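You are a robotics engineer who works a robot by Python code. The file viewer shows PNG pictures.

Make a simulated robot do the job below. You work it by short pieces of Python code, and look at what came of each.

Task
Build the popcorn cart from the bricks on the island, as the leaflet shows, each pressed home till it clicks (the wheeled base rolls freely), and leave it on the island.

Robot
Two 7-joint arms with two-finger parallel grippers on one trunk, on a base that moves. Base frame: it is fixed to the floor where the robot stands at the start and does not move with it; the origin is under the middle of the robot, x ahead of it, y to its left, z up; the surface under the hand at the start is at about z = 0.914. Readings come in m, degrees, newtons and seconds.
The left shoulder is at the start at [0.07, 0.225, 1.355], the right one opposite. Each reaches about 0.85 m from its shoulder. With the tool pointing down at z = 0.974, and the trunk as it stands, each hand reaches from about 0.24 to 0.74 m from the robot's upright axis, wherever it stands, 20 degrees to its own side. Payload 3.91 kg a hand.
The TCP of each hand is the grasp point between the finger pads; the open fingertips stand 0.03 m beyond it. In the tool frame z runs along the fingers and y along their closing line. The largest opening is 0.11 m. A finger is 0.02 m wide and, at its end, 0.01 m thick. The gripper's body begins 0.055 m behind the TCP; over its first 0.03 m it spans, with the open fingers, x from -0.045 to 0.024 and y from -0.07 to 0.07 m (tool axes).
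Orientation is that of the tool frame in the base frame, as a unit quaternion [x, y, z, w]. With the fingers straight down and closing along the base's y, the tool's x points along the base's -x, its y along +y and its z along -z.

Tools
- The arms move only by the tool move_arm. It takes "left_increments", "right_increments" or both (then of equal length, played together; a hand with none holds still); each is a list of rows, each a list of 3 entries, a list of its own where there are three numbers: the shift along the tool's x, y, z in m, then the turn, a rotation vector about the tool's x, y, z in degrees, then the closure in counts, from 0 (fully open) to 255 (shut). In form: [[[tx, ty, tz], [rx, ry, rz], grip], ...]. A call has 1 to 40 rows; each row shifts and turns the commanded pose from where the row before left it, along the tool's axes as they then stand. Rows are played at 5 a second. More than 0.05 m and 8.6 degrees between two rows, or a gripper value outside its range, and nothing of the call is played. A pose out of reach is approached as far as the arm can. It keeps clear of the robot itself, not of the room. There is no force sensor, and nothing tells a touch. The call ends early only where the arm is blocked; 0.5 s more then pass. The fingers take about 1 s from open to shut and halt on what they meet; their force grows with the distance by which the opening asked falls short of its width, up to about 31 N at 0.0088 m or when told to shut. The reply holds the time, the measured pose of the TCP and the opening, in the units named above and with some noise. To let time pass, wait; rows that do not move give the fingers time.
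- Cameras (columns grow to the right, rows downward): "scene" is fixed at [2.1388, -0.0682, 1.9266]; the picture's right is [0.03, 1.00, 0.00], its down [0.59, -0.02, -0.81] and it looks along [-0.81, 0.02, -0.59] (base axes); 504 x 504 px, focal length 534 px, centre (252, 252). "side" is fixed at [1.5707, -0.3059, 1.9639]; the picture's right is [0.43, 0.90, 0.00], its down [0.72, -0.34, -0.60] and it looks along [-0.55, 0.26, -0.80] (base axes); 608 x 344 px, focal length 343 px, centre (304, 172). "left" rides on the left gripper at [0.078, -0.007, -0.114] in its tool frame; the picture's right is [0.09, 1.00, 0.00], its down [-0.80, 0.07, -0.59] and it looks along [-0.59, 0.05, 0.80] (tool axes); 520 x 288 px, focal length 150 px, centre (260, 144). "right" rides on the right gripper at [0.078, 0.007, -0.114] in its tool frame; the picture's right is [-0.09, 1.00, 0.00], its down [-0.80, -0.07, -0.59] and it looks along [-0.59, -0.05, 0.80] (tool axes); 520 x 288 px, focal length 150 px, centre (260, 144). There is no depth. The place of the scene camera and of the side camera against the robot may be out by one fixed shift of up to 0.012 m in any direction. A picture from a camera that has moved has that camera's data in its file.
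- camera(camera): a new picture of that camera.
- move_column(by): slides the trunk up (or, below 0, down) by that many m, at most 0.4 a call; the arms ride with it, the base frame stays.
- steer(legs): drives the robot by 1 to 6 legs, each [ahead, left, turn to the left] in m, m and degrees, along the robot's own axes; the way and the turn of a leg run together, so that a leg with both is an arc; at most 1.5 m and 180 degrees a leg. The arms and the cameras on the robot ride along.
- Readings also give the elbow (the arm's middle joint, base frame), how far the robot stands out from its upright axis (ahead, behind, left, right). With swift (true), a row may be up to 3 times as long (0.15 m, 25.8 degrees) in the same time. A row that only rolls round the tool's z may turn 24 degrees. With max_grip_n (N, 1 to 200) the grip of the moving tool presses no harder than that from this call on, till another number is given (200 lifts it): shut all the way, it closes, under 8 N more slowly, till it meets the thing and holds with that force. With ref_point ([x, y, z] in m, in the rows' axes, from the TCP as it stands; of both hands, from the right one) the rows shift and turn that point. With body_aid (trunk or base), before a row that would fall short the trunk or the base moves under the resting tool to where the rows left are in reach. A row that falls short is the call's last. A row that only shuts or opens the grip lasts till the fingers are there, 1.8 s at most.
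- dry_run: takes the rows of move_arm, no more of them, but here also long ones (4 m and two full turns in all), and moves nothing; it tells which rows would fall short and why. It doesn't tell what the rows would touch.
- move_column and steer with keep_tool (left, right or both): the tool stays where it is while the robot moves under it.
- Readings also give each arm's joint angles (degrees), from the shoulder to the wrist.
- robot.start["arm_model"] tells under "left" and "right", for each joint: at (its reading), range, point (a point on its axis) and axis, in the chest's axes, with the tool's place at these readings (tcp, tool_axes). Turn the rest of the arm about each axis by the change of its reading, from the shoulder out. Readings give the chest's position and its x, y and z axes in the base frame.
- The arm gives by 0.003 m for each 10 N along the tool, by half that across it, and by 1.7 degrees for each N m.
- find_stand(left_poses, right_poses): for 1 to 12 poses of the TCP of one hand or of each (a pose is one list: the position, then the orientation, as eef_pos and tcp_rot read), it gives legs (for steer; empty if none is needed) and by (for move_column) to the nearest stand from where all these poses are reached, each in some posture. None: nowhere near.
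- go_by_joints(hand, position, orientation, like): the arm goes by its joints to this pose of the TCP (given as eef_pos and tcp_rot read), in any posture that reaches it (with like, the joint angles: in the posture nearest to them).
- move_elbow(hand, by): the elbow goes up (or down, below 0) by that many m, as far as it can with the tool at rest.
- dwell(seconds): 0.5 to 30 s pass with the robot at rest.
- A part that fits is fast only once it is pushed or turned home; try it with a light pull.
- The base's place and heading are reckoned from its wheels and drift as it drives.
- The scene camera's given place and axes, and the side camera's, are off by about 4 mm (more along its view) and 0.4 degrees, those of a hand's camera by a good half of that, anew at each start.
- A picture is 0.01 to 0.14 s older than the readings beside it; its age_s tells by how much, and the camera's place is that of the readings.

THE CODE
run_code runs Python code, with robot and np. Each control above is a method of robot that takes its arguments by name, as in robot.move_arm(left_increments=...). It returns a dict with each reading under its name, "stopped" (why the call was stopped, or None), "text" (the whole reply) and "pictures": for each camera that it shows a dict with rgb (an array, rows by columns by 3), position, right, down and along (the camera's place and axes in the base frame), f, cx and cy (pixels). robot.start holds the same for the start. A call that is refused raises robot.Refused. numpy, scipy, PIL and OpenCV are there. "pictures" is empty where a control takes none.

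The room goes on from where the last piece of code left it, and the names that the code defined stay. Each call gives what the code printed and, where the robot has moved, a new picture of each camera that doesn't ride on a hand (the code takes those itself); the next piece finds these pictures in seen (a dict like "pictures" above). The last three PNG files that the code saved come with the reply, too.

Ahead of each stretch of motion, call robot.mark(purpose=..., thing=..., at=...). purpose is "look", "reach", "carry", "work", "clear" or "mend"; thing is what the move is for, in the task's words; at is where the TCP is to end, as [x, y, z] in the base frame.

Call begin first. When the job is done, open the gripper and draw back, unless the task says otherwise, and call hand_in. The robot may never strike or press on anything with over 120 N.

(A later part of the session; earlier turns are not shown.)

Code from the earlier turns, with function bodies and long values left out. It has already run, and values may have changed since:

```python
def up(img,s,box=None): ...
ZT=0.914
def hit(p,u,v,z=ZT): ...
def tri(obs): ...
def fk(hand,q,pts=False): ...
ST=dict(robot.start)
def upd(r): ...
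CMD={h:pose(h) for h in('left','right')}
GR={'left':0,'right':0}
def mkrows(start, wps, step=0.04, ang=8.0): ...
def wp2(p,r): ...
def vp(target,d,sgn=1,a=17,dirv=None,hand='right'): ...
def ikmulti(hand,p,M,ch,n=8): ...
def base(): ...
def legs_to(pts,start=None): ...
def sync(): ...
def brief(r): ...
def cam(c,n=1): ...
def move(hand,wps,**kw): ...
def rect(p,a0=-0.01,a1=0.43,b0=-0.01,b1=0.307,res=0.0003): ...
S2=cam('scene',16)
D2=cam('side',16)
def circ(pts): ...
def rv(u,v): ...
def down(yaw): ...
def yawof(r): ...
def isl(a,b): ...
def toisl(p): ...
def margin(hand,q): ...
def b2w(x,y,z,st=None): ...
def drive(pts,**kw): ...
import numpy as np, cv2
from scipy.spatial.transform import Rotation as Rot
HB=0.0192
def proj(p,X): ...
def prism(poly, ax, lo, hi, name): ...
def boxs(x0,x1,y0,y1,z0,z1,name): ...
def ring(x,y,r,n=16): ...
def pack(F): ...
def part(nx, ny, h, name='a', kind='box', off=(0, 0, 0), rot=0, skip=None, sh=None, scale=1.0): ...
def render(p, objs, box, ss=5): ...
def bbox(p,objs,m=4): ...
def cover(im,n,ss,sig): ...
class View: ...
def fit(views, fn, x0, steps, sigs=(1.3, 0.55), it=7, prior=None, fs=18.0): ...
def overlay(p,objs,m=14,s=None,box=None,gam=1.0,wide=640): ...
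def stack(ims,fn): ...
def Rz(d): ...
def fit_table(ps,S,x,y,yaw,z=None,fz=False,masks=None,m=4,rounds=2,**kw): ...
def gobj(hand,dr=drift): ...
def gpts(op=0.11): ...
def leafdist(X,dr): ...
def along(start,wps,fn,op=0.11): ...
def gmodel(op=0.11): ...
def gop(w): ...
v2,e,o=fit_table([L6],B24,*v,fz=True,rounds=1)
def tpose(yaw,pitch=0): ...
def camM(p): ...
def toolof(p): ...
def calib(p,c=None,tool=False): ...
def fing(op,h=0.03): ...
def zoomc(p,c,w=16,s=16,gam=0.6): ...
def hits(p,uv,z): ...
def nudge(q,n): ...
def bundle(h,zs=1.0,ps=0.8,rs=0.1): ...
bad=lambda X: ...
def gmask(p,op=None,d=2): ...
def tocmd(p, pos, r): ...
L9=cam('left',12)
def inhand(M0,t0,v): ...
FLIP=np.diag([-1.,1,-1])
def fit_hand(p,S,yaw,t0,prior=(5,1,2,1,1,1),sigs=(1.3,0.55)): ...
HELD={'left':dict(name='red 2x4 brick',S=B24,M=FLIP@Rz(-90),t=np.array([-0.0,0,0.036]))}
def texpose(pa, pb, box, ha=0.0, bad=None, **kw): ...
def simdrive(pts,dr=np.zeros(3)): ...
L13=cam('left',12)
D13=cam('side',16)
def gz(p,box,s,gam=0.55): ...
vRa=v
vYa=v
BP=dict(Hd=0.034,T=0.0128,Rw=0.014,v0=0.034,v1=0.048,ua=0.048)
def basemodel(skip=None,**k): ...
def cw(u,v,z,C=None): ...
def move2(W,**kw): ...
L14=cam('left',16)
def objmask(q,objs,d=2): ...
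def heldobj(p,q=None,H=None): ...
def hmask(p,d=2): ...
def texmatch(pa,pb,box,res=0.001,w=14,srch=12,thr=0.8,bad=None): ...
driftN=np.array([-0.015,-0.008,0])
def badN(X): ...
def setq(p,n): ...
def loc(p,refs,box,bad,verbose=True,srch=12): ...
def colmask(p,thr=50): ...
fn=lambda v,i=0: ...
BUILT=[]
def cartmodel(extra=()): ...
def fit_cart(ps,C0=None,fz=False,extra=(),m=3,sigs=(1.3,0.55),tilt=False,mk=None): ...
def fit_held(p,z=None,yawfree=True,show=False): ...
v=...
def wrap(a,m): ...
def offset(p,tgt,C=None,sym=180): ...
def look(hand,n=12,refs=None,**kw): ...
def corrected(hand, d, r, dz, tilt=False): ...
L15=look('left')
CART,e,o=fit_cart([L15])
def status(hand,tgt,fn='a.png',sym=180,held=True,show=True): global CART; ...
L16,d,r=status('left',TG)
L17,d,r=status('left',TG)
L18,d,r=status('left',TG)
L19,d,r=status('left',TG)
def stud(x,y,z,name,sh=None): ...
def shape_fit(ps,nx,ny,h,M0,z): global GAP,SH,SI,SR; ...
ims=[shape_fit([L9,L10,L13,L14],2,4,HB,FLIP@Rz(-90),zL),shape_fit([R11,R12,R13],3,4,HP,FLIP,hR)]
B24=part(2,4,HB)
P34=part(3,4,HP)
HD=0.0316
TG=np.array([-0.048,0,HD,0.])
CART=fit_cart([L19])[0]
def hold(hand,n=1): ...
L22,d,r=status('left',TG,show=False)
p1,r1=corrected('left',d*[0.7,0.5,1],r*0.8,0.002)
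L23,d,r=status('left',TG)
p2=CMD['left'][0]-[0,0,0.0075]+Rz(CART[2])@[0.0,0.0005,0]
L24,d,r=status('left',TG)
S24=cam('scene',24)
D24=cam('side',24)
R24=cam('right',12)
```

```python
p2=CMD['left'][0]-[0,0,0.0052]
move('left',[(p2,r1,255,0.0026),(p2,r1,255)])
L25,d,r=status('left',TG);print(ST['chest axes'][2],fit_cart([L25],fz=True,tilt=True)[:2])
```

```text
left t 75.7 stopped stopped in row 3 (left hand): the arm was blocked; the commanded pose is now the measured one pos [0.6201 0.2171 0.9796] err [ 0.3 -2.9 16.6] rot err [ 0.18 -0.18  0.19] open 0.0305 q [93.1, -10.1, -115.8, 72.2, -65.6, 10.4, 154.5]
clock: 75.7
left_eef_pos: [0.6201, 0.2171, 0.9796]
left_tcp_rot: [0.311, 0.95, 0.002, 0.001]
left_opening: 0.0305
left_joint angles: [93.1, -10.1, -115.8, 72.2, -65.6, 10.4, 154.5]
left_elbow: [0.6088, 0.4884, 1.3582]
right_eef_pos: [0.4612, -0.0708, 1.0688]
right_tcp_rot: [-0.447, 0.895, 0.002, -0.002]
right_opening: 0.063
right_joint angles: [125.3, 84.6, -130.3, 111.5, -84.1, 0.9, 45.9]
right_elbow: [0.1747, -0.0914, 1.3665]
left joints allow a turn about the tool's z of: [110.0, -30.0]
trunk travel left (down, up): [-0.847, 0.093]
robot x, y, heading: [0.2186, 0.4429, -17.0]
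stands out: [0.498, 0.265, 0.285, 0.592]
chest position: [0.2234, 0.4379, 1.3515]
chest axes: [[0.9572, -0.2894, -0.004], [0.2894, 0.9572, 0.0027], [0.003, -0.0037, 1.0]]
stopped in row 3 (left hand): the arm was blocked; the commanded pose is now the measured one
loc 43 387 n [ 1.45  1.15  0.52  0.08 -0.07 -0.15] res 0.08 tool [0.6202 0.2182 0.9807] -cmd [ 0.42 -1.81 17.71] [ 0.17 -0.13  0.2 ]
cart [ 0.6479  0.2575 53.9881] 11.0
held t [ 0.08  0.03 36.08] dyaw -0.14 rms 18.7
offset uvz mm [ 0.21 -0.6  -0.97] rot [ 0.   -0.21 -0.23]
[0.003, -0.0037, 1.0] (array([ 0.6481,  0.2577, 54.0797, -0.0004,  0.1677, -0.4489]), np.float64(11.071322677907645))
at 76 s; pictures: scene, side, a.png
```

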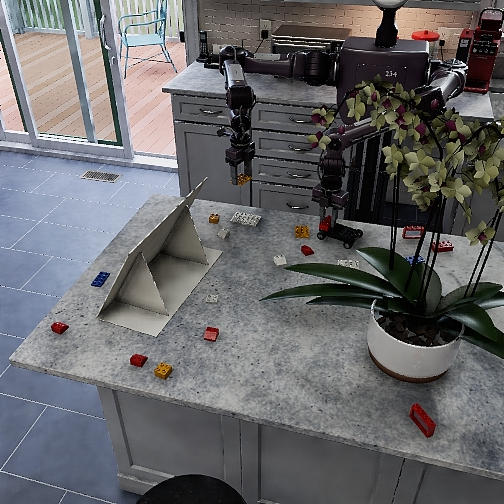

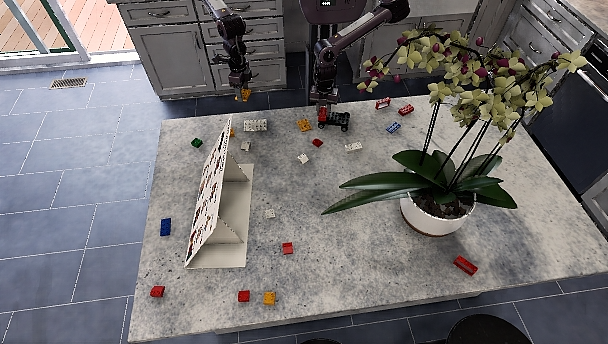

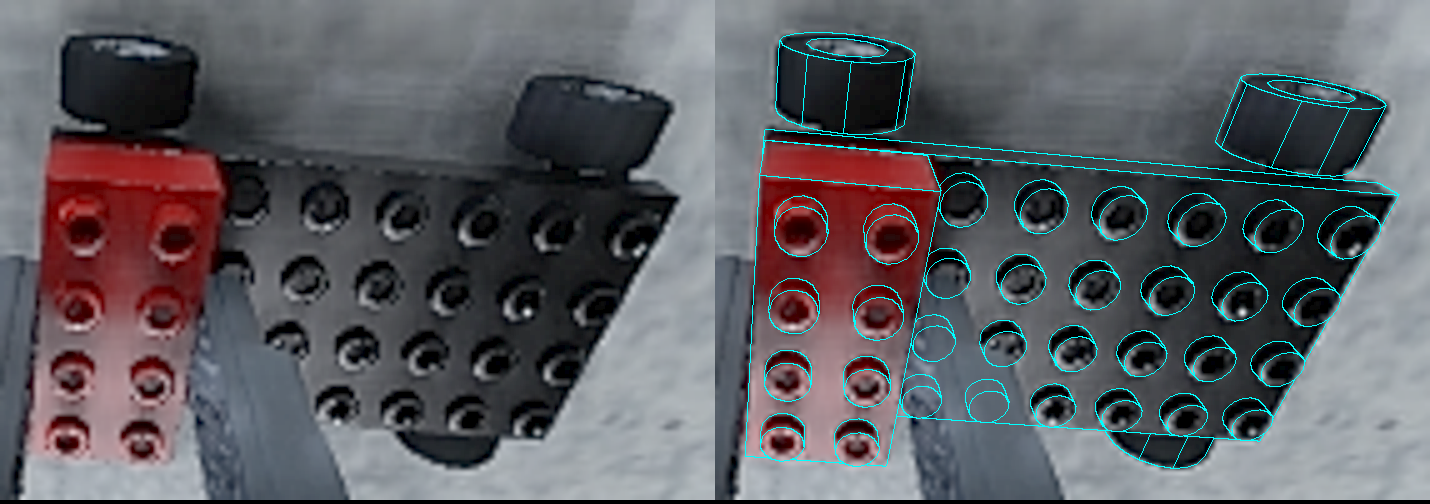

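```python
CMD['left']=(L25['tool'][0].copy(),Rot.from_matrix(L25['tool'][1]))
pc,rc=CMD['left']
move('left',[(pc+[0,0,0.004],rc,255,0.002),(pc+[0,0,0.004],rc,255)])
L26=look('left');print(fit_cart([L26],fz=True,tilt=True)[:2]);fit_held(L26)
stack([np.hstack([gz(p,(240,60,375,160),6) for p in(L25,L26)])],'b.png')
```

```text
left t 76.7 stopped None pos [0.6201 0.2176 0.9846] err [-0.1 -0.6 -0.1] rot err [ 0.12 -0.09 -0.01] open 0.0305 q [93.3, -9.9, -115.6, 72.5, -65.9, 10.4, 154.6]
loc 44 395 n [ 0.32  0.51  0.54  0.12 -0.01 -0.1 ] res 0.08 tool [0.6198 0.2187 0.9835] -cmd [-0.44  0.44 -1.19] [ 0.09 -0.04  0.05]
(array([ 0.6478,  0.2582, 54.0823,  0.0024,  0.0369, -0.6404]), np.float64(11.346914254118841))
held t [ 0.09  0.03 36.08] dyaw -0.1 rms 19.0
at 77 s; pictures: scene, side, b.png
```

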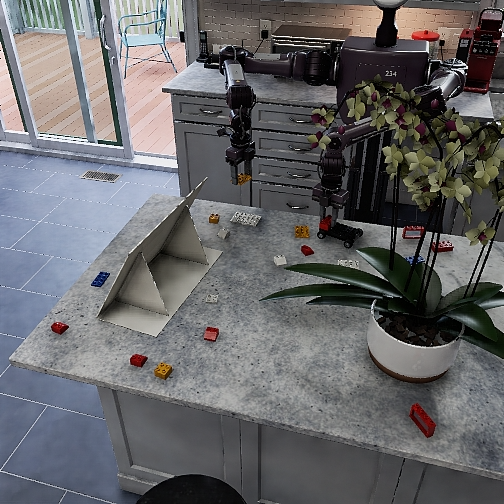

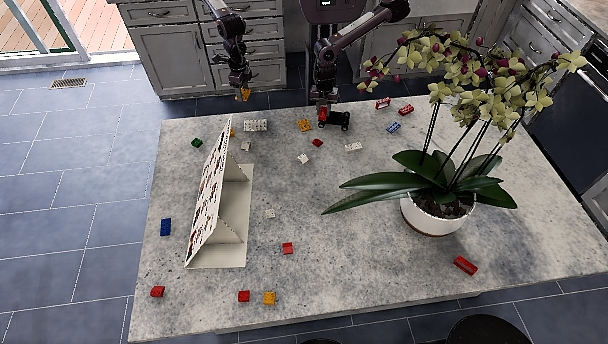

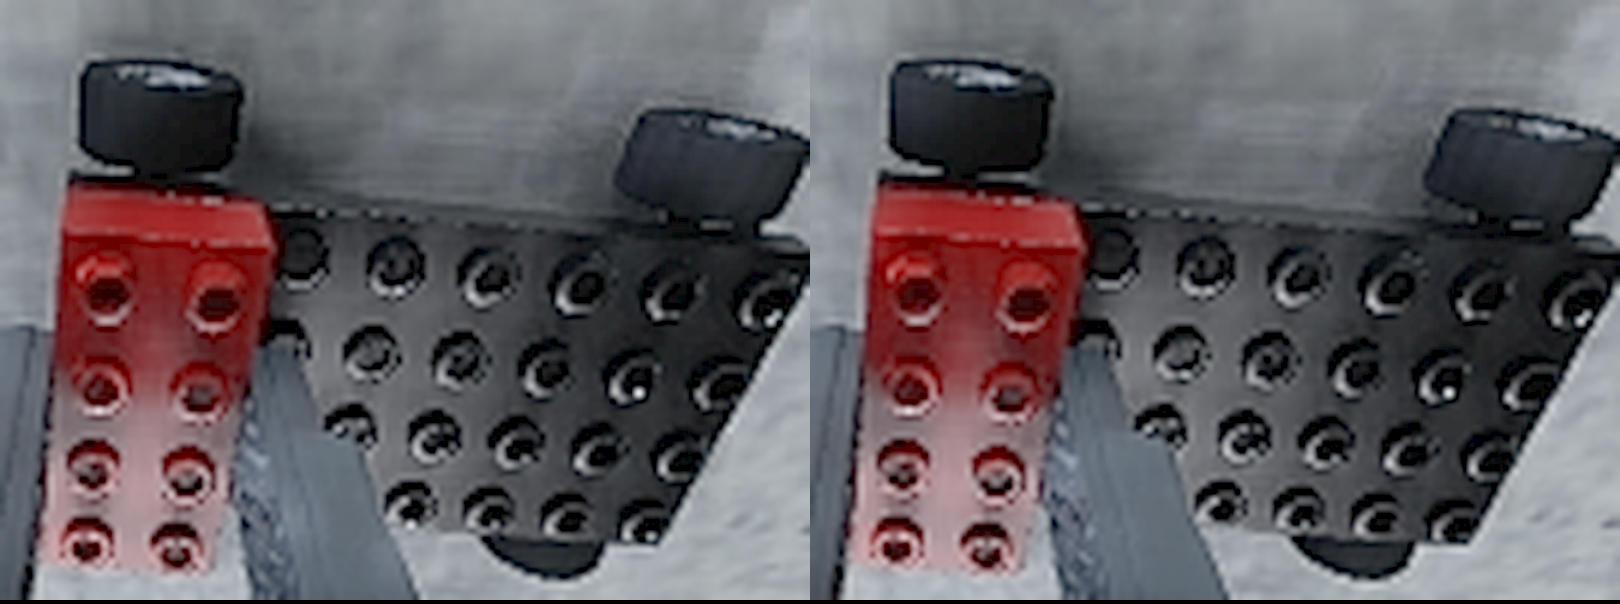

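```python
HD=0.0306;BP['Hd']=HD;TG=np.array([-0.048,0,HD,0.])
for p in(L15,L16,L18,L22,L23,L24,L25):
    C=fit_cart([p],C0=CART if p is L25 else np.array([0.6475,0.2605,53.3]))[0];print(p['id'],C,end=' ');offset(p,TG,C)
CART=fit_cart([L25])[0]
print(fit_cart([L25],fz=True)[:2])
c=hit(calib(D13),354.5,147,ZT+0.012)+driftN;print(c)
D26=cam('side',16) if False else D13
D13['cam']='side'
v,e,o=fit_table([D13],B24,c[0]-driftN[0],c[1]-driftN[1],-5);print(v,e);ims=[overlay(D13,o,m=8)];vW=v
v2,e,o=fit_table([D13],P34,*(vYa+[0.015,0.008,0]));print('Y34a side',v2,'hand',fit_table([L14['q']],P34,*vYa,masks=[hmask(L14)])[0]);ims.append(overlay(D13,o,m=8))
v3,e,o=fit_table([D13],B24,*(vRa+[0.015,0.008,0]));print('R24a side',v3,'hand',fit_table([L13['q']],B24,*vRa)[0])
stack(ims,'a.png')
```

```text
30 [ 0.649   0.2622 53.2854] offset uvz mm [0.38 0.26 4.79] rot [ 0.03  0.06 -0.23]
31 [ 0.6486  0.2616 53.2514] offset uvz mm [-0.47  0.91  4.23] rot [-0.09  0.09 -0.2 ]
33 [ 0.6481  0.2609 53.2221] offset uvz mm [-0.45  0.84  4.21] rot [-0.11  0.15 -0.2 ]
37 [ 0.6484  0.2614 53.3521] offset uvz mm [-0.22  0.03  5.72] rot [ 0.07  0.05 -0.29]
38 [ 0.647   0.2595 53.3029] offset uvz mm [-0.53 -0.28  4.19] rot [ 0.21 -0.31  0.29]
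39 [ 0.6471  0.2596 53.2806] offset uvz mm [-0.54 -0.33  3.99] rot [ 0.11 -0.61  0.49]
43 [ 0.6485  0.2579 53.9917] offset uvz mm [-0.47 -0.3   0.03] rot [ 0.   -0.21 -0.23]
(array([ 0.6479,  0.2576, 54.0356,  0.0009]), np.float64(10.908758088773189))
Traceback (most recent call last):
  File "code55", line 7, in <module>
    c=hit(calib(D13),354.5,147,ZT+0.012)+driftN;print(c)
          ~~~~~^^^^^
  File "code23", line 16, in calib
    h=p['cam'];c=CAL[h] if c is None else c;pt,Mt=(np.zeros(3),np.eye(3)) if tool else toolof(p);t,M=NOM[h]
                 ~~~^^^
KeyError: 'side'
at 77 s; pictures: none, as the robot has not moved
```

```python
c=hit(D13,354.5,147,ZT+0.012);print(c)
v,e,o=fit_table([D13],B24,c[0],c[1],-5);print(v,e);ims=[overlay(D13,o,m=8)];vW=v
v2,e,o=fit_table([D13],P34,*(vYa+[0.015,0.008,0]));vYa=fit_table([L14['q']],P34,*vYa,masks=[hmask(L14)])[0];print('Y34a side',v2,'hand',vYa,vYa-v2);ims.append(overlay(D13,o,m=8))
v3,e,o=fit_table([D13],B24,*(vRa+[0.015,0.008,0]));vRa=fit_table([L13['q']],B24,*vRa)[0];print('R24a side',v3,'hand',vRa,vRa-v3)
stack(ims,'a.png')
up(L26['rgb'],2.5).save('c.png')
for nm,o in {'leafA':[(S2,932/2.6,649/2.6),(D2,981/2.5,388/2.5)],'leafB':[(S2,742/2.6,697/2.6),(D2,849/2.5,467/2.5)],'fl':[(S2,805/2.6,360/2.6),(D2,895/2.5,214/2.5)],'fl2':[(S2,1129/2.6,271/2.6),(D2,1199/2.5,103/2.5)]}.items(): print(nm,*tri(o))
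```

```text
[0.8303 0.268  0.926 ]
[ 0.8322  0.2619 -8.1876] 10.63237927373996
Y34a side [ 0.6262  0.1403 85.6517] hand [ 0.6115  0.1354 86.433 ] [-0.0147 -0.005   0.7813]
R24a side [0.739  0.5854 8.9706] hand [0.7227 0.5761 7.9901] [-0.0163 -0.0092 -0.9804]
leafA [1.0704 0.2306 1.1483] [array([ 0.9, -0.9]), array([-0.6,  0.8])]
leafB [1.0733 0.0489 1.0948] [array([ 0.5, -0.4]), array([-0.3,  0.4])]
fl [1.021  0.0966 1.4251] [array([ 1. , -1.2]), array([-0.7,  1.2])]
fl2 [1.1233 0.3242 1.5409] [array([ 0.9, -1.5]), array([-0.9,  1.4])]
at 77 s; pictures: a.png, c.png
```

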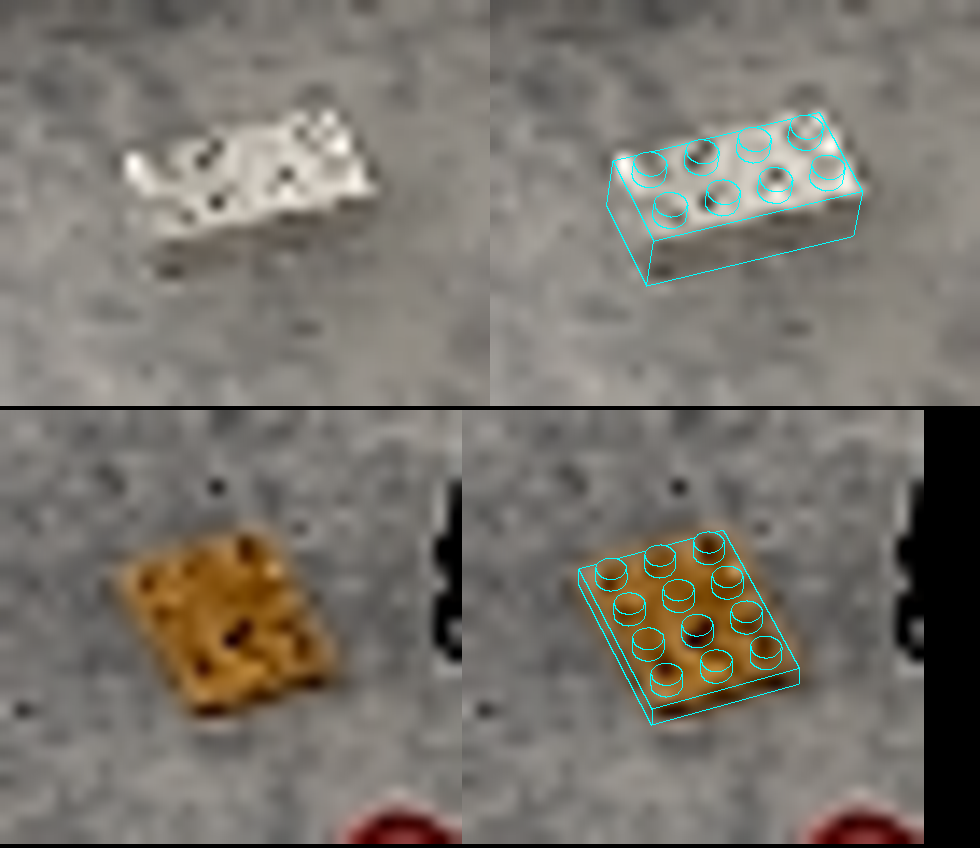

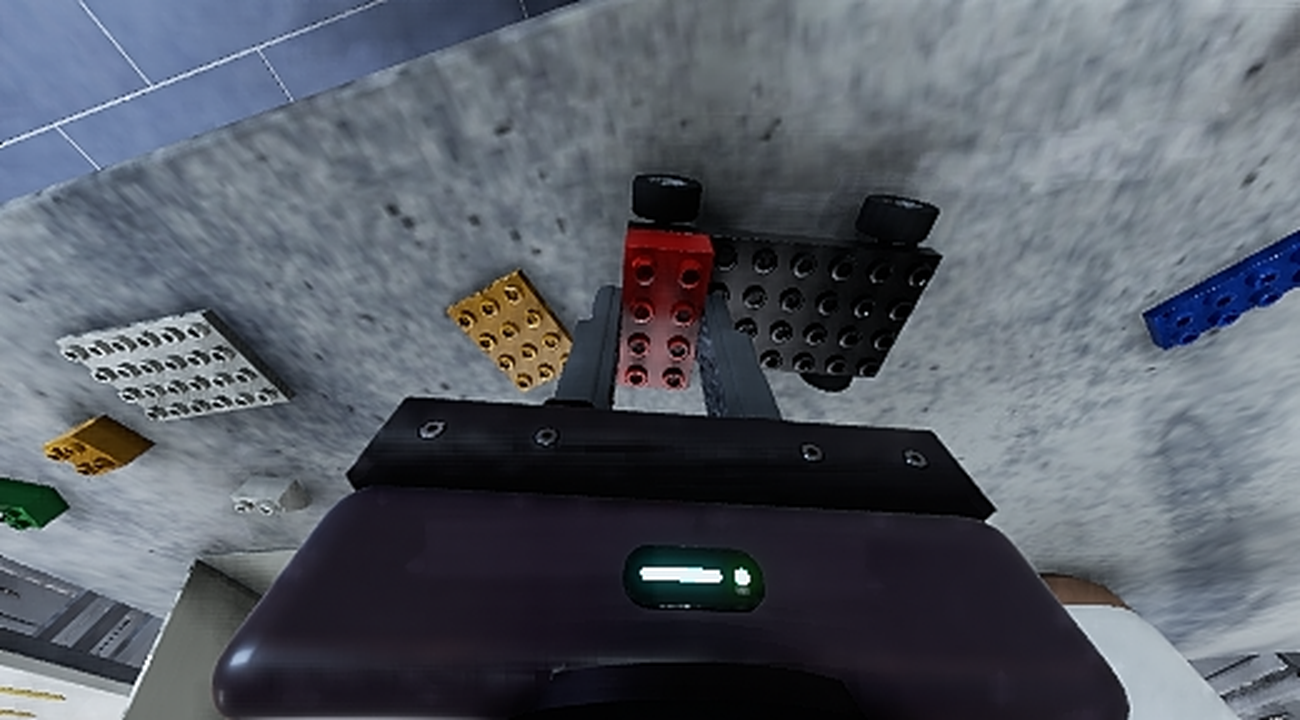

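```python
def release(hand,dz,w,up_=0.03):
    pc,rc=CMD[hand];p=pc-[0,0,dz]
    return [(p,rc,255,0.002),(p,rc,gop(w)),(p+[0,0,up_],rc,gop(w),0.015)]
def done(hand,name,nx,ny,h,kind,tg):
    BUILT.append((name,nx,ny,h,kind,tuple(tg[:3]),tg[3]));HELD[hand]=None
def trymove(hand,wps,**kw):
    d=robot.dry_run(**{hand+'_increments':mkrows(CMD[hand],wps)[:40]})['text']
    if 'every row' not in d: print('DRY',d);return None
    return move(hand,wps,**kw)
robot.mark(purpose='clear',thing='red 2x4 brick',at=(CMD['left'][0]+[0,0,0.026]).tolist())
move('left',release('left',0.0038,0.046));done('left','red 2x4',2,4,HB,'box',TG)
g=np.array([vW[0]-0.015,vW[1]-0.006,ZT+0.036]);rg=down(vW[2])
robot.mark(purpose='reach',thing='white 2x4 brick',at=g.tolist())
trymove('left',[(np.array([0.72,0.24,1.035]),down(-22),gop(0.07),0.04),(g+[-0.005,0,0.04],rg,gop(0.086),0.03),(g+[-0.005,0,0.04],rg,gop(0.086))])
L27=look('left');up(L27['rgb'],2.5).save('a.png')
v,e,o=fit_table([L27['q']],B24,g[0],g[1],vW[2],masks=[gmask(L27)]);print(v,e);stack([overlay(L27['q'],o)],'b.png')
```

```text
left t 78.5 stopped None pos [0.6197 0.2195 1.0115] err [-0.5  1.3  0.6] rot err [ 0.01 -0.06  0.24] open 0.0465 q [96.0, -8.5, -112.8, 74.9, -68.6, 11.4, 155.1]
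left t 81.0 stopped None pos [0.8126 0.2536 0.9889] err [ 0.4 -2.3 -1.1] rot err [-0.01 -0.11 -0.19] open 0.0855 q [85.8, -20.3, -140.1, 20.7, -63.2, 42.4, 152.1]
loc 45 100 n [-0.61  1.03 -1.18  0.12 -0.09 -0.22] res 0.08 tool [0.8119 0.2561 0.9884] -cmd [-0.23  0.21 -1.58] [ 0.08 -0.16 -0.17]
[ 0.8147  0.2562 -8.2196] 12.953571030397931
at 81 s; pictures: scene, side, a.png, b.png
```

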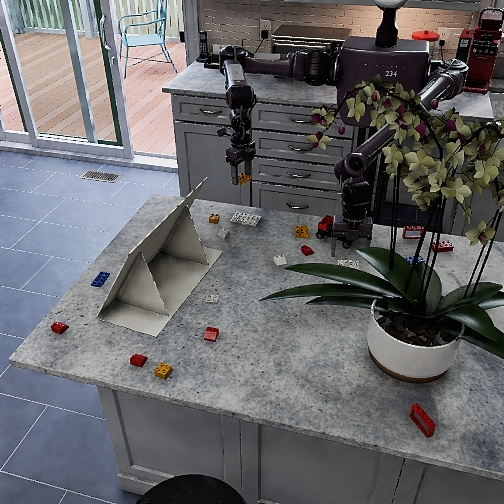

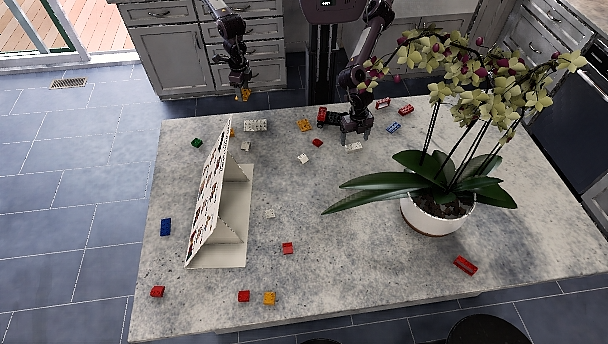

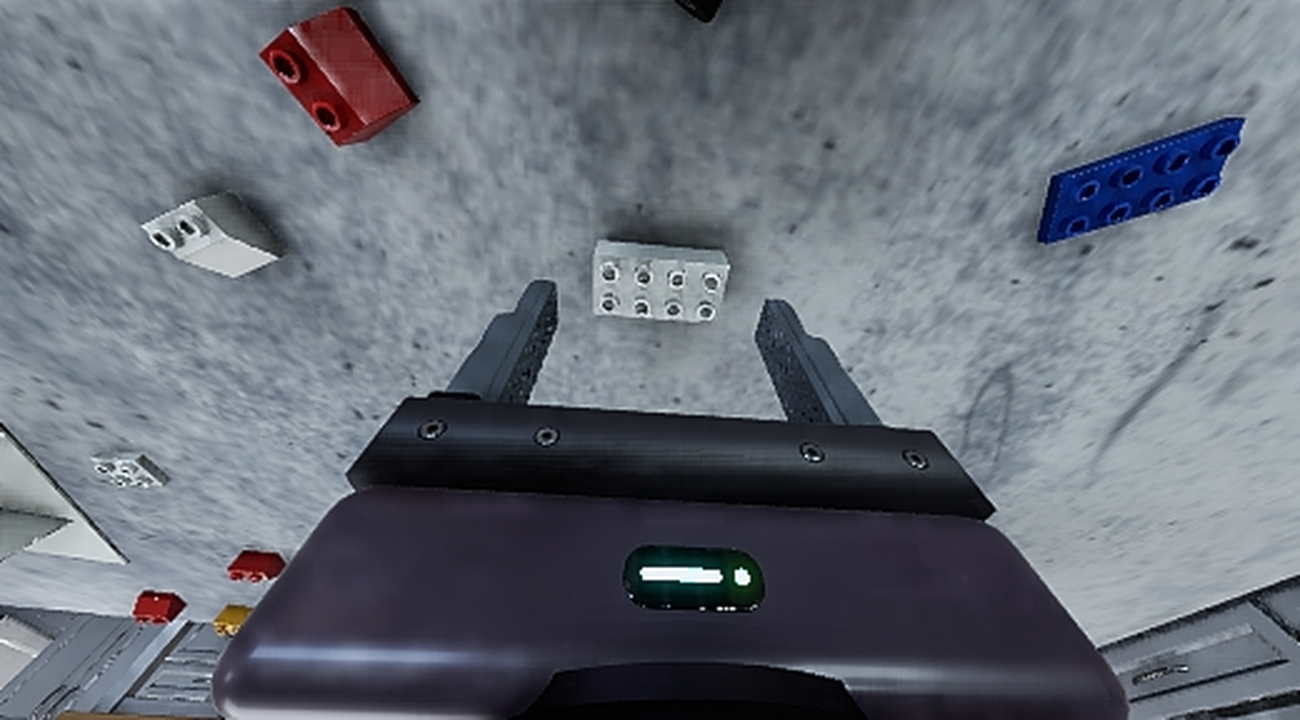

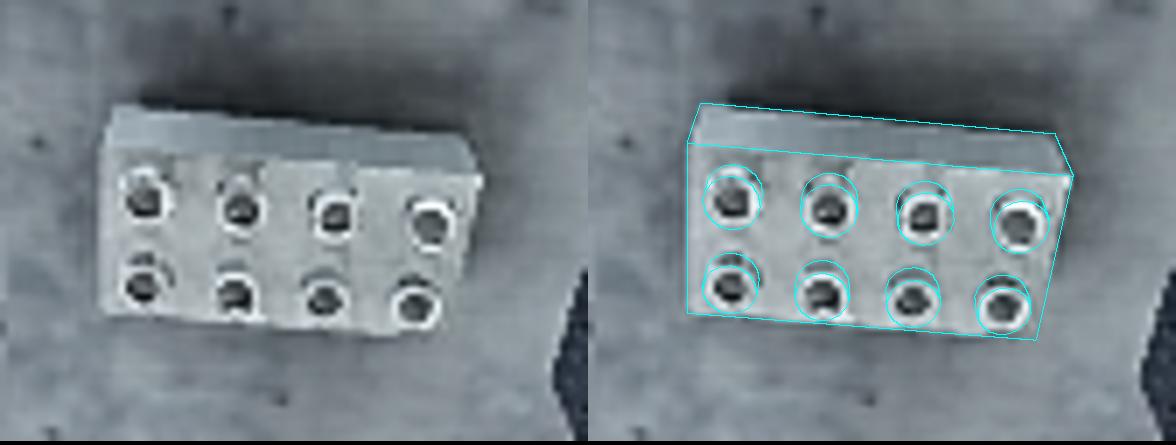

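```python
def tocmd(p,pos,r):
    h=p['cam'];pt,Mt=p['tool'];pc,rc=CMD[h]
    dy=np.degrees((r*Rot.from_matrix(Mt).inv()).as_rotvec()[2])
    return pc+(np.array(pos)-pt),Rot.from_euler('z',dy,degrees=True)*rc
REF=[L13,L14,L27]
vW=v
pg,rg=tocmd(L27,[vW[0],vW[1],ZT+0.0335],down(vW[2]))
wps=[(pg+[0,0,0.012],rg,gop(0.082),0.014),(pg,rg,gop(0.078),0.006),(pg,rg,255)]
print(robot.dry_run(left_increments=mkrows(CMD['left'],wps))['text'])
```

```text
left hand would fall short: row 1, 3, 5 (row 1: the arm would meet the robot's body; short by 0.008 m and 0.0 degrees; another posture of the arm reaches the last pose; with body_aid the robot looks for a place from which the rows are in reach)
at 81 s; pictures: scene, side
```

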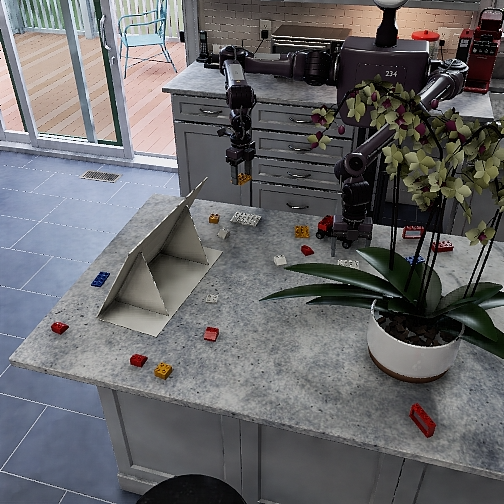

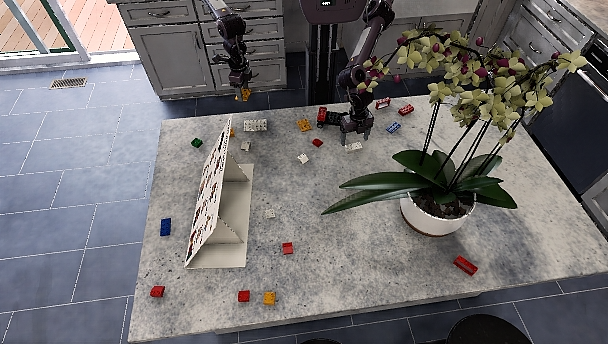

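```python
def column(by,**kw):
    z0=ST['chest position'][2];t0=ST['trunk travel left (down, up)'][1];r=upd(robot.move_column(by=by,**kw));dz=t0-ST['trunk travel left (down, up)'][1]
    for h in('left','right'):
        if kw.get('keep_tool') not in(h,'both'): CMD[h]=(CMD[h][0]+[0,0,by],CMD[h][1])
    print('column',dz,r['stopped'],r['clock'],r['left_eef_pos'],r['right_eef_pos']);return r
column(-0.038)
L28=look('left')
v,e,o=fit_table([L28['q']],B24,*vW,masks=[gmask(L28)]);print(v,e,L28['tool'][1].T@(np.r_[v[:2],ZT]-L28['tool'][0]));vW=v
pg,rg=tocmd(L28,[vW[0],vW[1],ZT+0.034],down(vW[2]));print(pg-CMD['left'][0])
wps=[(pg,rg,gop(0.074),0.006),(pg,rg,255)]
print(robot.dry_run(left_increments=mkrows(CMD['left'],wps))['text'])
```

```text
column -0.038000000000000006 None 82.1 [0.8136, 0.2534, 0.9524] [0.4595, -0.0704, 1.0315]
loc 46 404 n [-2.3   2.18 -0.45  0.11 -0.03 -0.19] res 0.07 tool [0.8123 0.2555 0.9514] -cmd [ 0.12 -0.42 -0.58] [ 0.07 -0.23 -0.21]
[ 0.8147  0.2562 -8.2175] 13.400452486683816 [-0.0022  0.001   0.0374]
[ 0.0024  0.0007 -0.0034]
every row is in reach
at 82 s; pictures: scene, side
```

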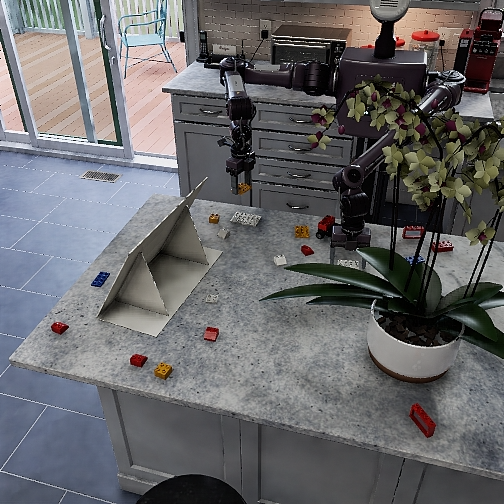

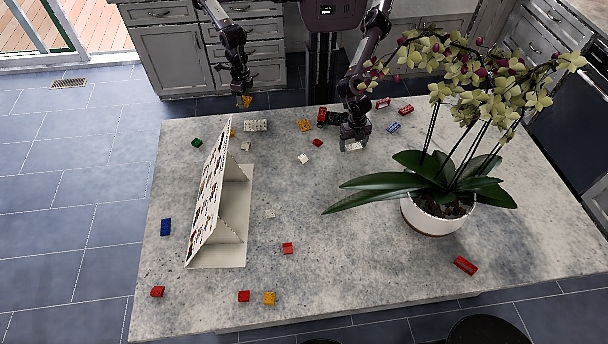

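```python
def grabbed(hand,name,S,v,n=12):
    # call with the fingers shut and the part still on the stone
    p=look(hand,n);pt,Mt=p['tool'];ty=yawof(Rot.from_matrix(Mt));rel=round((v[2]-ty)/90)*90
    t=Mt.T@(np.r_[v[:2],ZT]-pt);t[1]=0
    HELD[hand]=dict(name=name,S=S,M=FLIP@Rz(rel),t=t,pick=p);M,t=fit_held(p);HELD[hand]['t']=t
    print('opening',ST[hand+'_opening'],'rel yaw',rel);return p
def toolfor(hand,tg,du=0,dv=0,dz=0,tyaw=None,pitch=0):
    # command pose that puts the held part at the target plus offsets; tyaw: tool yaw less the cart's
    H=HELD[hand];r=tpose(CART[2]+tyaw,pitch);return cw(tg[0]+du,tg[1]+dv,tg[2]+dz)-r.apply(H['t'])-BIAS[hand],r
BIAS={'left':np.zeros(3),'right':np.zeros(3)}
move('left',wps)
L29=grabbed('left','white 2x4 brick',B24,vW)
TG=np.array([-0.016,0,HD,0.])
ph,rh=toolfor('left',TG,du=0.004,dz=0.032,tyaw=-180);pg,rg=CMD['left']
robot.mark(purpose='carry',thing='white 2x4 brick',at=toolfor('left',TG,tyaw=-180)[0].tolist())
trymove('left',[(pg+[-0.025,0.005,0.04],down(-15),255,0.025),(np.array([0.72,0.265,1.03]),down(-65),255,0.04),(ph+[0.005,0,0.012],down(-119),255,0.04),(ph,rh,255),(ph,rh,255)])
L30,d,r=status('left',TG)
```

```text
left t 84.3 stopped None pos [0.8137 0.2549 0.9474] err [-0.9 -1.7 -1.2] rot err [0.01 0.11 0.22] open 0.0626 q [85.8, -20.1, -141.8, 21.4, -61.4, 43.6, 154.1]
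loc 47 392 n [ 0.32  1.2  -1.05  0.06 -0.09 -0.05] res 0.06 tool [0.8132 0.2573 0.9476] -cmd [-1.38  0.65 -0.99] [0.1  0.03 0.11]
held t [-0.49 -0.01 33.59] dyaw -0.02 rms 16.9
opening 0.0626 rel yaw 0
left t 88.7 stopped None pos [0.6408 0.248  1.0097] err [-0.9 -0.5 -0.5] rot err [ 0.21 -0.15  0.01] open 0.0626 q [113.8, -7.7, -127.5, 86.1, -50.6, 25.8, 76.0]
loc 48 205 n [ 0.05  2.15 -1.66 -0.02 -0.07 -0.11] res 0.08 tool [0.6394 0.2493 1.0085] -cmd [-2.36  0.76 -1.66] [ 0.1  -0.18 -0.02]
cart [ 0.6444  0.2537 54.3273] 9.6
held t [-0.6   0.22 33.59] dyaw -0.17 rms 20.0
offset uvz mm [ 9.09  1.46 30.34] rot [-0.08 -0.18 -0.36]
at 89 s; pictures: scene, side, a.png
```

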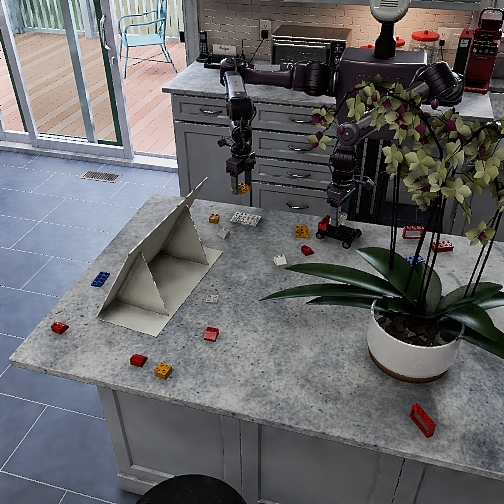

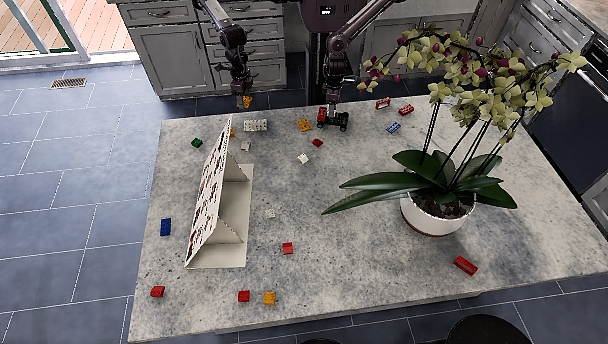

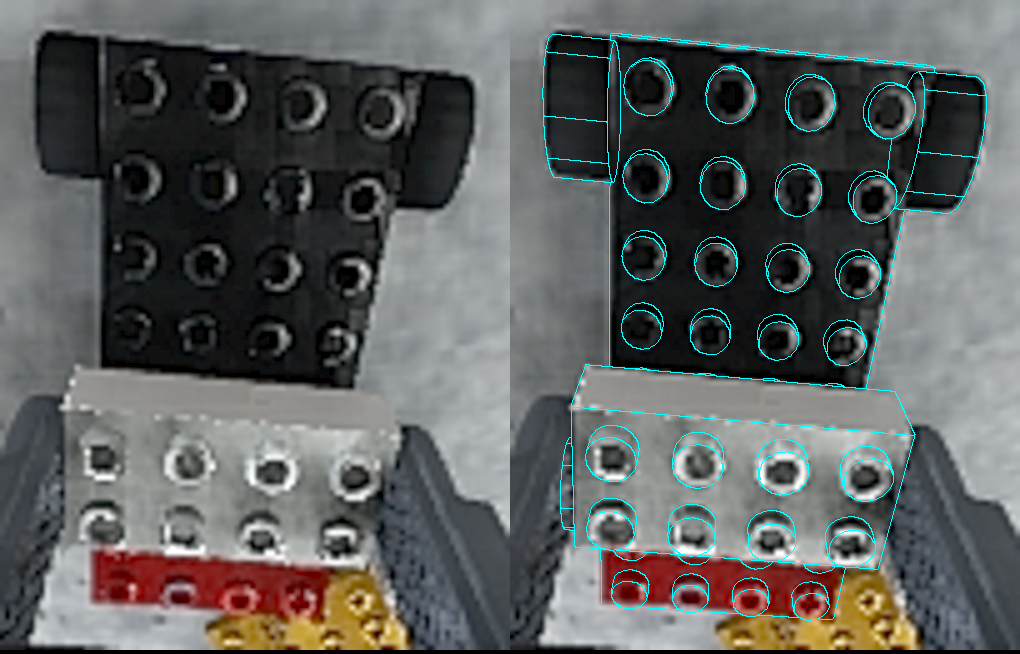

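```python
_bm=basemodel
def basemodel(skip=None,**k):
    S=_bm(skip=skip,**k)
    for w in S[-4:]: w['z0']=0.0
    return S
def approach(hand,d,r,steps):
    # steps: list of (du,dv,dz,step)
    wps=[]
    for du,dv,dz,st in steps:
        p,rr=corrected(hand,d-[du,dv,0],r,dz);wps.append((p,rr,255,st))
    wps.append(wps[-1]);return move(hand,wps)
approach('left',d,r,[(0.003,0,0.020,0.006),(0.002,0,0.009,0.0055),(0.001,0,0.0065,0.003)])
L31,d,r=status('left',TG)
```

```text
left t 90.3 stopped None pos [0.6364 0.2405 0.9853] err [-1.8 -0.6 -1.1] rot err [ 0.1  -0.2   0.27] open 0.0626 q [108.3, -8.4, -125.9, 82.8, -53.5, 22.1, 74.1]
loc 49 180 n [-0.11  1.82 -0.88 -0.04 -0.07 -0.07] res 0.07 tool [0.6367 0.243  0.9851] -cmd [-1.55  1.9  -1.3 ] [ 0.15 -0.13  0.11]
cart [ 0.6444  0.2535 54.3928] 10.4
held t [-0.42  0.12 33.59] dyaw 0.0 rms 19.9
offset uvz mm [2.57 0.15 6.86] rot [-0.02 -0.2   0.07]
at 90 s; pictures: scene, side, a.png
```

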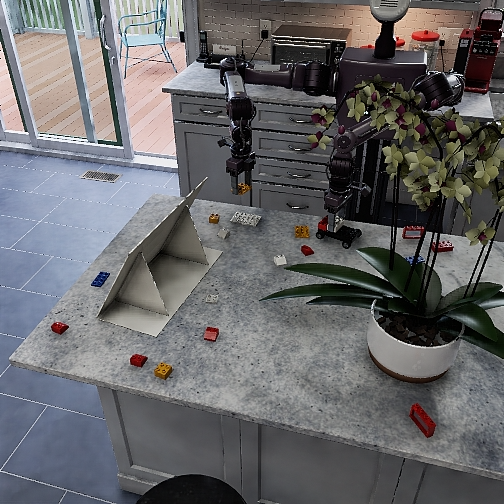

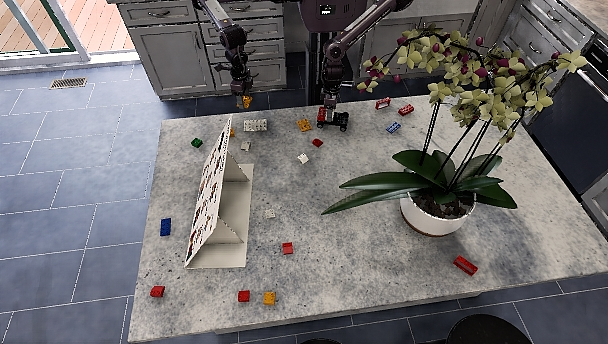

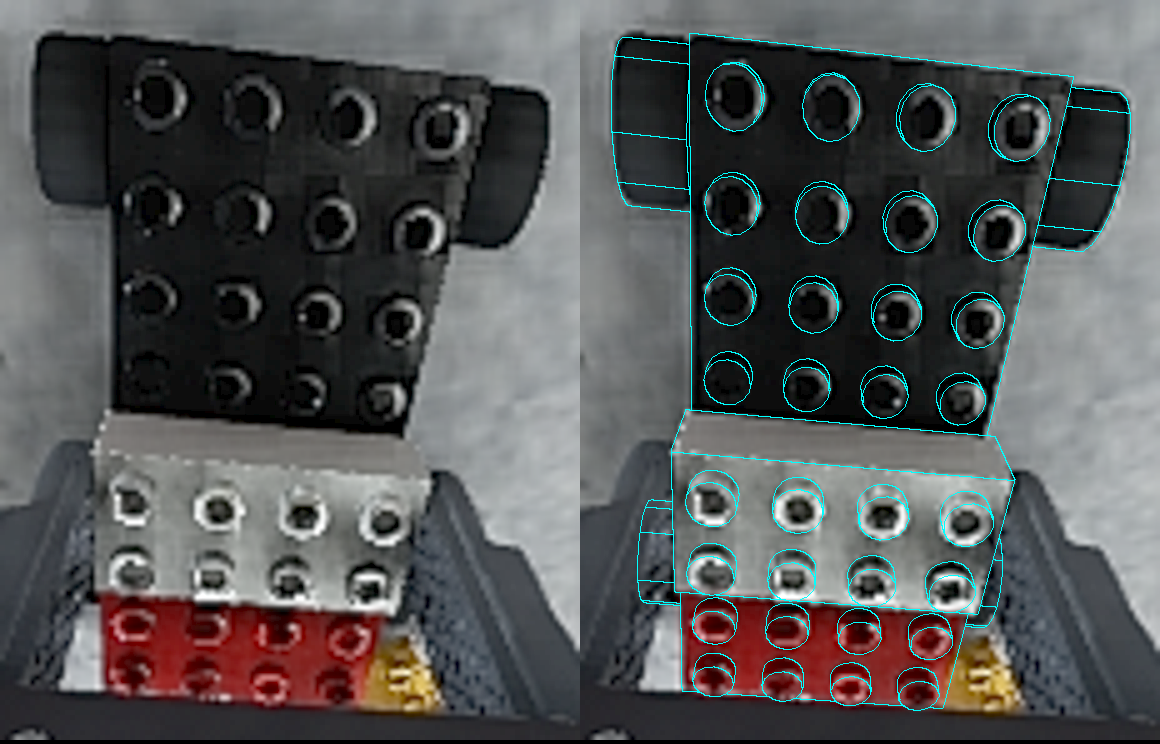

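```python
approach('left',d,r,[(0.0,0,0.0053,0.0015)])
L32,d,r=status('left',TG,show=False)
```

```text
left t 91.2 stopped None pos [0.637  0.2384 0.9833] err [ 0.2 -0.5 -1.5] rot err [ 0.21 -0.15  0.34] open 0.0626 q [107.0, -8.4, -124.7, 81.6, -55.2, 21.5, 72.9]
loc 50 176 n [ 0.09  1.84 -0.38 -0.12 -0.1  -0.09] res 0.08 tool [0.6359 0.24   0.9833] -cmd [-0.97  1.04 -1.5 ] [ 0.16 -0.11  0.17]
cart [ 0.6437  0.2527 54.3295] 9.9
held t [-0.39  0.12 33.59] dyaw -0.02 rms 19.3
offset uvz mm [ 0.77 -1.05  5.1 ] rot [ 0.   -0.19  0.12]
at 91 s; pictures: scene, side
```

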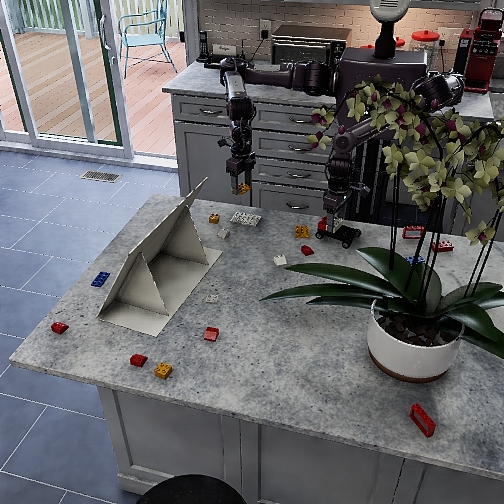

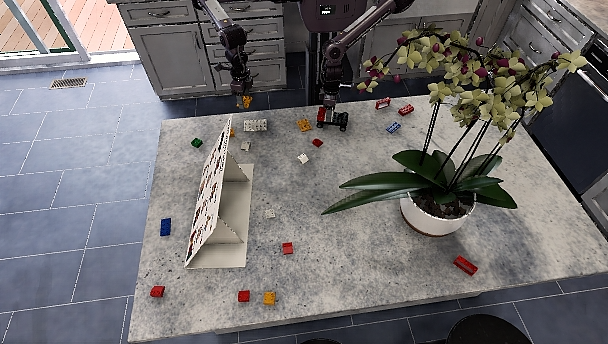

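```python
robot.mark(purpose='work',thing='white 2x4 brick',at=toolfor('left',TG,tyaw=-180)[0].tolist())
p1,r1=corrected('left',d*[0,0.9,1],r*0.5,0.0049);p2=p1-[0,0,0.0085]
move('left',[(p1,r1,255),(p1,r1,255),(p2,r1,255,0.002),(p2,r1,255)])
L33,d,r=status('left',TG,show=False);print(ST['chest axes'][2])
```

```text
left t 93.0 stopped None pos [0.6355 0.2381 0.9817] err [-0.6 -1.4  5.6] rot err [ 0.   -0.26  0.4 ] open 0.0626 q [106.6, -8.6, -124.7, 81.2, -55.1, 21.2, 72.8]
loc 51 173 n [ 1.68  2.05 -0.02 -0.05 -0.01 -0.11] res 0.08 tool [0.6341 0.2395 0.9822] -cmd [-1.96  0.03  6.08] [-0.07 -0.2   0.22]
cart [ 0.6428  0.2515 54.3515] 9.7
held t [-0.4   0.07 33.59] dyaw -0.0 rms 18.6
offset uvz mm [0.75 0.03 3.98] rot [-0.2  -0.06  0.09]
[0.001, -0.0025, 1.0]
at 93 s; pictures: scene, side
```

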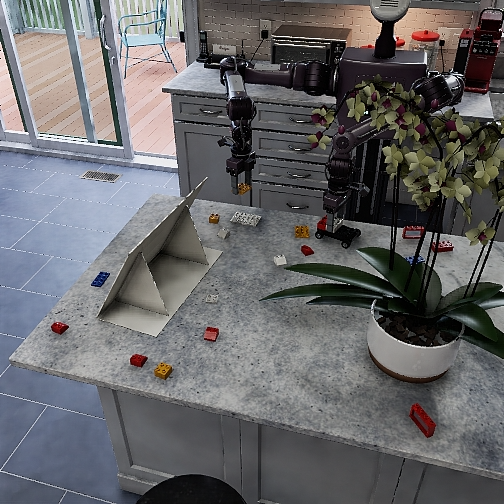

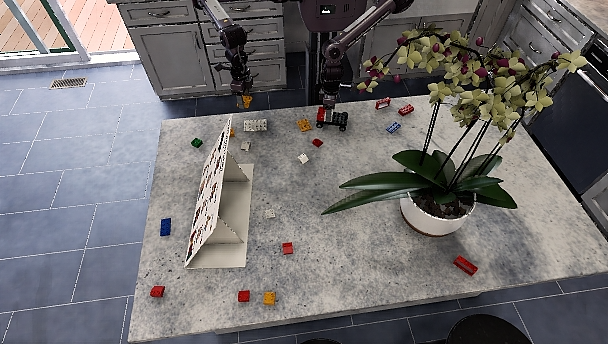

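```python
def resync(hand,p):
    CMD[hand]=(p['tool'][0].copy(),Rot.from_matrix(p['tool'][1]))
def press_steps(hand,tg,steps,sym=180):
    for s in steps:
        pc,rc=CMD[hand];p2=pc-[0,0,s]
        r=move(hand,[(p2,rc,GR[hand],0.003),(p2,rc,GR[hand])])
        p=look(hand,6,verbose=False);d,rr=offset(p,tg,sym=sym);print('   deflection',round((p['tool'][0][2]-p2[2])*1000,1),'chest',ST['chest axes'][2])
        if r['stopped']: resync(hand,p);break
        if d[2]<0.0015: break
    return p,d
L34,d=press_steps('left',TG,[0.003,0.003,0.003,0.003])
```

```text
left t 93.6 stopped None pos [0.6339 0.2373 0.9799] err [-2.2 -2.2  6.8] rot err [ 0.   -0.26  0.3 ] open 0.0626 q [106.2, -8.8, -124.8, 81.0, -54.9, 21.0, 72.8]
offset uvz mm [ 0.11 -0.05  0.95] rot [-0.23 -0.07  0.09]
   deflection 6.0 chest [0.001, -0.0025, 1.0]
at 94 s; pictures: scene, side
```

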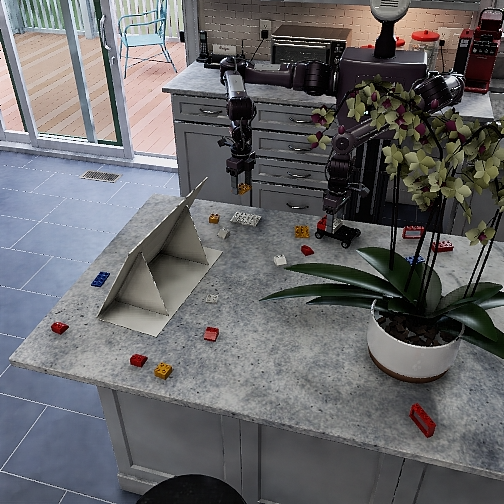

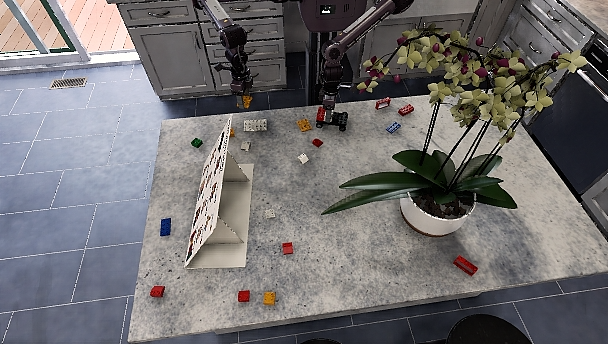

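```python
L35,d,r=status('left',TG,show=False);fit_hand(L35,B24,0,HELD['left']['t'],prior=(5,1,3,.3,.3,1));fit_hand(L32,B24,0,HELD['left']['t'],prior=(5,1,3,.3,.3,1))
pc,rc=CMD['left'];p2=pc-[0,0,0.004]
move('left',[(p2,rc,255,0.002),(p2,rc,255)])
L36,d,r=status('left',TG);print(ST['chest axes'][2])
```

```text
loc 53 172 n [ 0.25  2.69 -0.54 -0.02 -0.09 -0.11] res 0.08 tool [0.6338 0.239  0.9791] -cmd [-2.29 -0.54  6.05] [-0.08 -0.23  0.22]
cart [ 0.6425  0.2508 54.4166] 9.9
held t [-0.37  0.08 33.59] dyaw -0.1 rms 18.2
offset uvz mm [0.81 0.1  0.95] rot [-0.23 -0.06  0.02]
in hand t [-2.58  0.23 35.65] rot [ 0.   -2.28 -0.1 ] rms 17.4
in hand t [-2.44  0.42 35.6 ] rot [-0.38 -2.2  -0.28] rms 18.5
left t 94.3 stopped None pos [0.6344 0.2374 0.9796] err [-1.7 -2.1 10.5] rot err [ 0.   -0.26  0.3 ] open 0.0626 q [105.0, -8.3, -123.8, 80.3, -56.4, 20.1, 71.6]
loc 54 172 n [ 0.4   1.21 -0.11 -0.02 -0.06 -0.21] res 0.09 tool [0.6341 0.2394 0.9792] -cmd [-1.96 -0.08 10.06] [-0.08 -0.22  0.23]
cart [ 0.6428  0.2513 54.4314] 9.9
held t [-0.37  0.08 33.59] dyaw -0.11 rms 18.3
offset uvz mm [0.81 0.08 0.96] rot [-0.22 -0.06  0.02]
[0.0003, -0.0021, 1.0]
at 94 s; pictures: scene, side, a.png
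```

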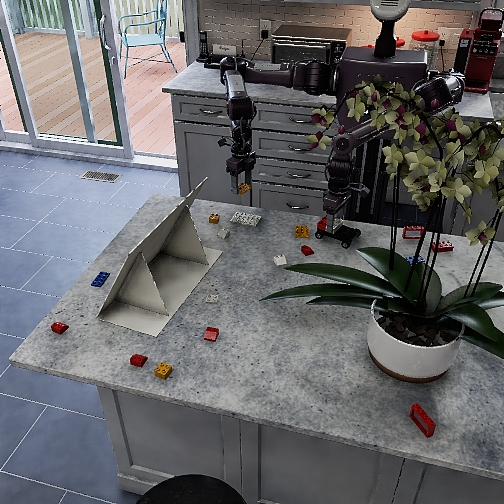

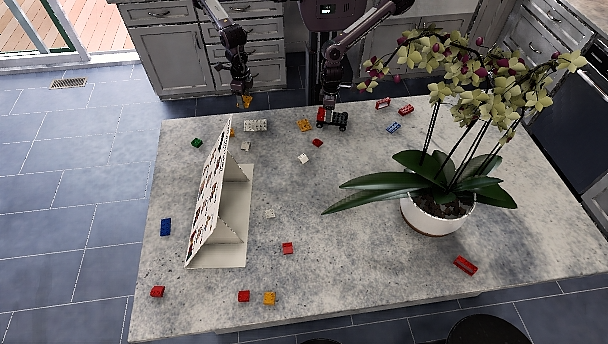

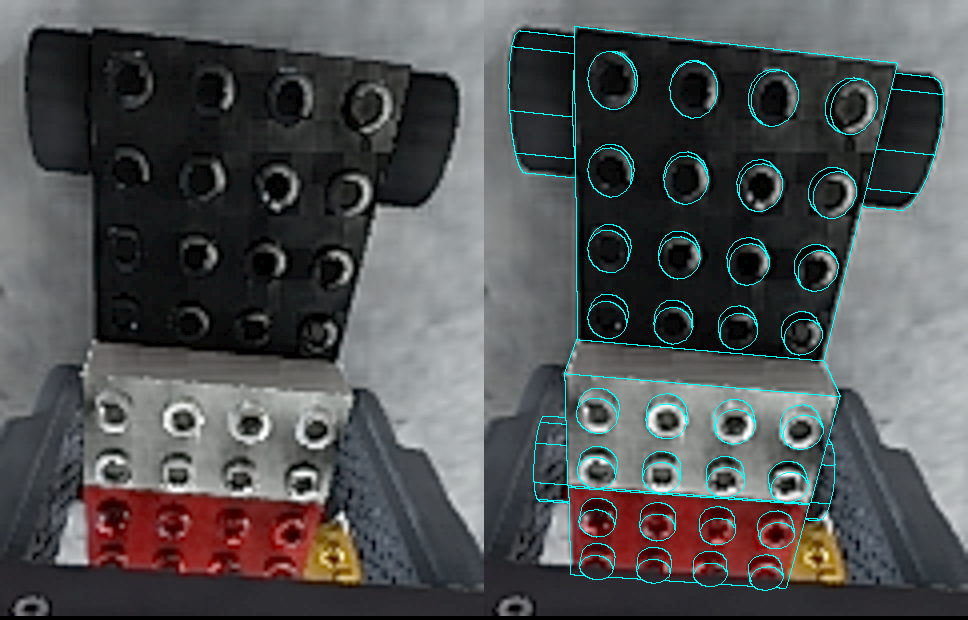

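```python
def pulltest(hand,p_home,free,lift=0.0035,fn='b.png'):
    # free: tool minus command when nothing touches
    pt=p_home['tool'][0];p=pt-free+[0,0,lift];rc=CMD[hand][1]
    move(hand,[(p,rc,255,0.005),(p,rc,255)])
    q=look(hand);a=fit_cart([p_home],fz=True)[0];b,e,o=fit_cart([q],C0=np.r_[a[:2]+(q['tool'][0]-pt)[:2],a[2]],fz=True)
    print('hand rose',round((q['tool'][0][2]-pt[2])*1000,2),'cart rose',round((b[3]-a[3])*1000,2),b)
    bx=bbox(q['q'],o,8);s=int(min(7,760/(bx[2]-bx[0])));stack([np.hstack([gz(x,bx,s,0.7) for x in(p_home,q)])],fn)
    return q,q['tool'][0][2]-pt[2],b[3]-a[3]
L37,dh,dc=pulltest('left',L36,L32['tool'][0]-(L32['tool'][0]-[-0.001,0.001,-0.0015]))
```

```text
left t 95.6 stopped None pos [0.6347 0.2365 0.9811] err [-0.4 -1.9 -3.1] rot err [ 0.21 -0.15  0.3 ] open 0.0626 q [105.5, -8.0, -123.1, 81.1, -57.1, 20.1, 71.9]
loc 55 174 n [ 0.58  0.8  -1.94  0.03  0.04 -0.13] res 0.07 tool [0.6343 0.2387 0.9824] -cmd [-0.84  0.3  -1.79] [ 0.19 -0.11  0.23]
hand rose 3.21 cart rose 3.21 [ 0.643   0.2507 54.4442  0.0029]
at 96 s; pictures: scene, side, b.png
```

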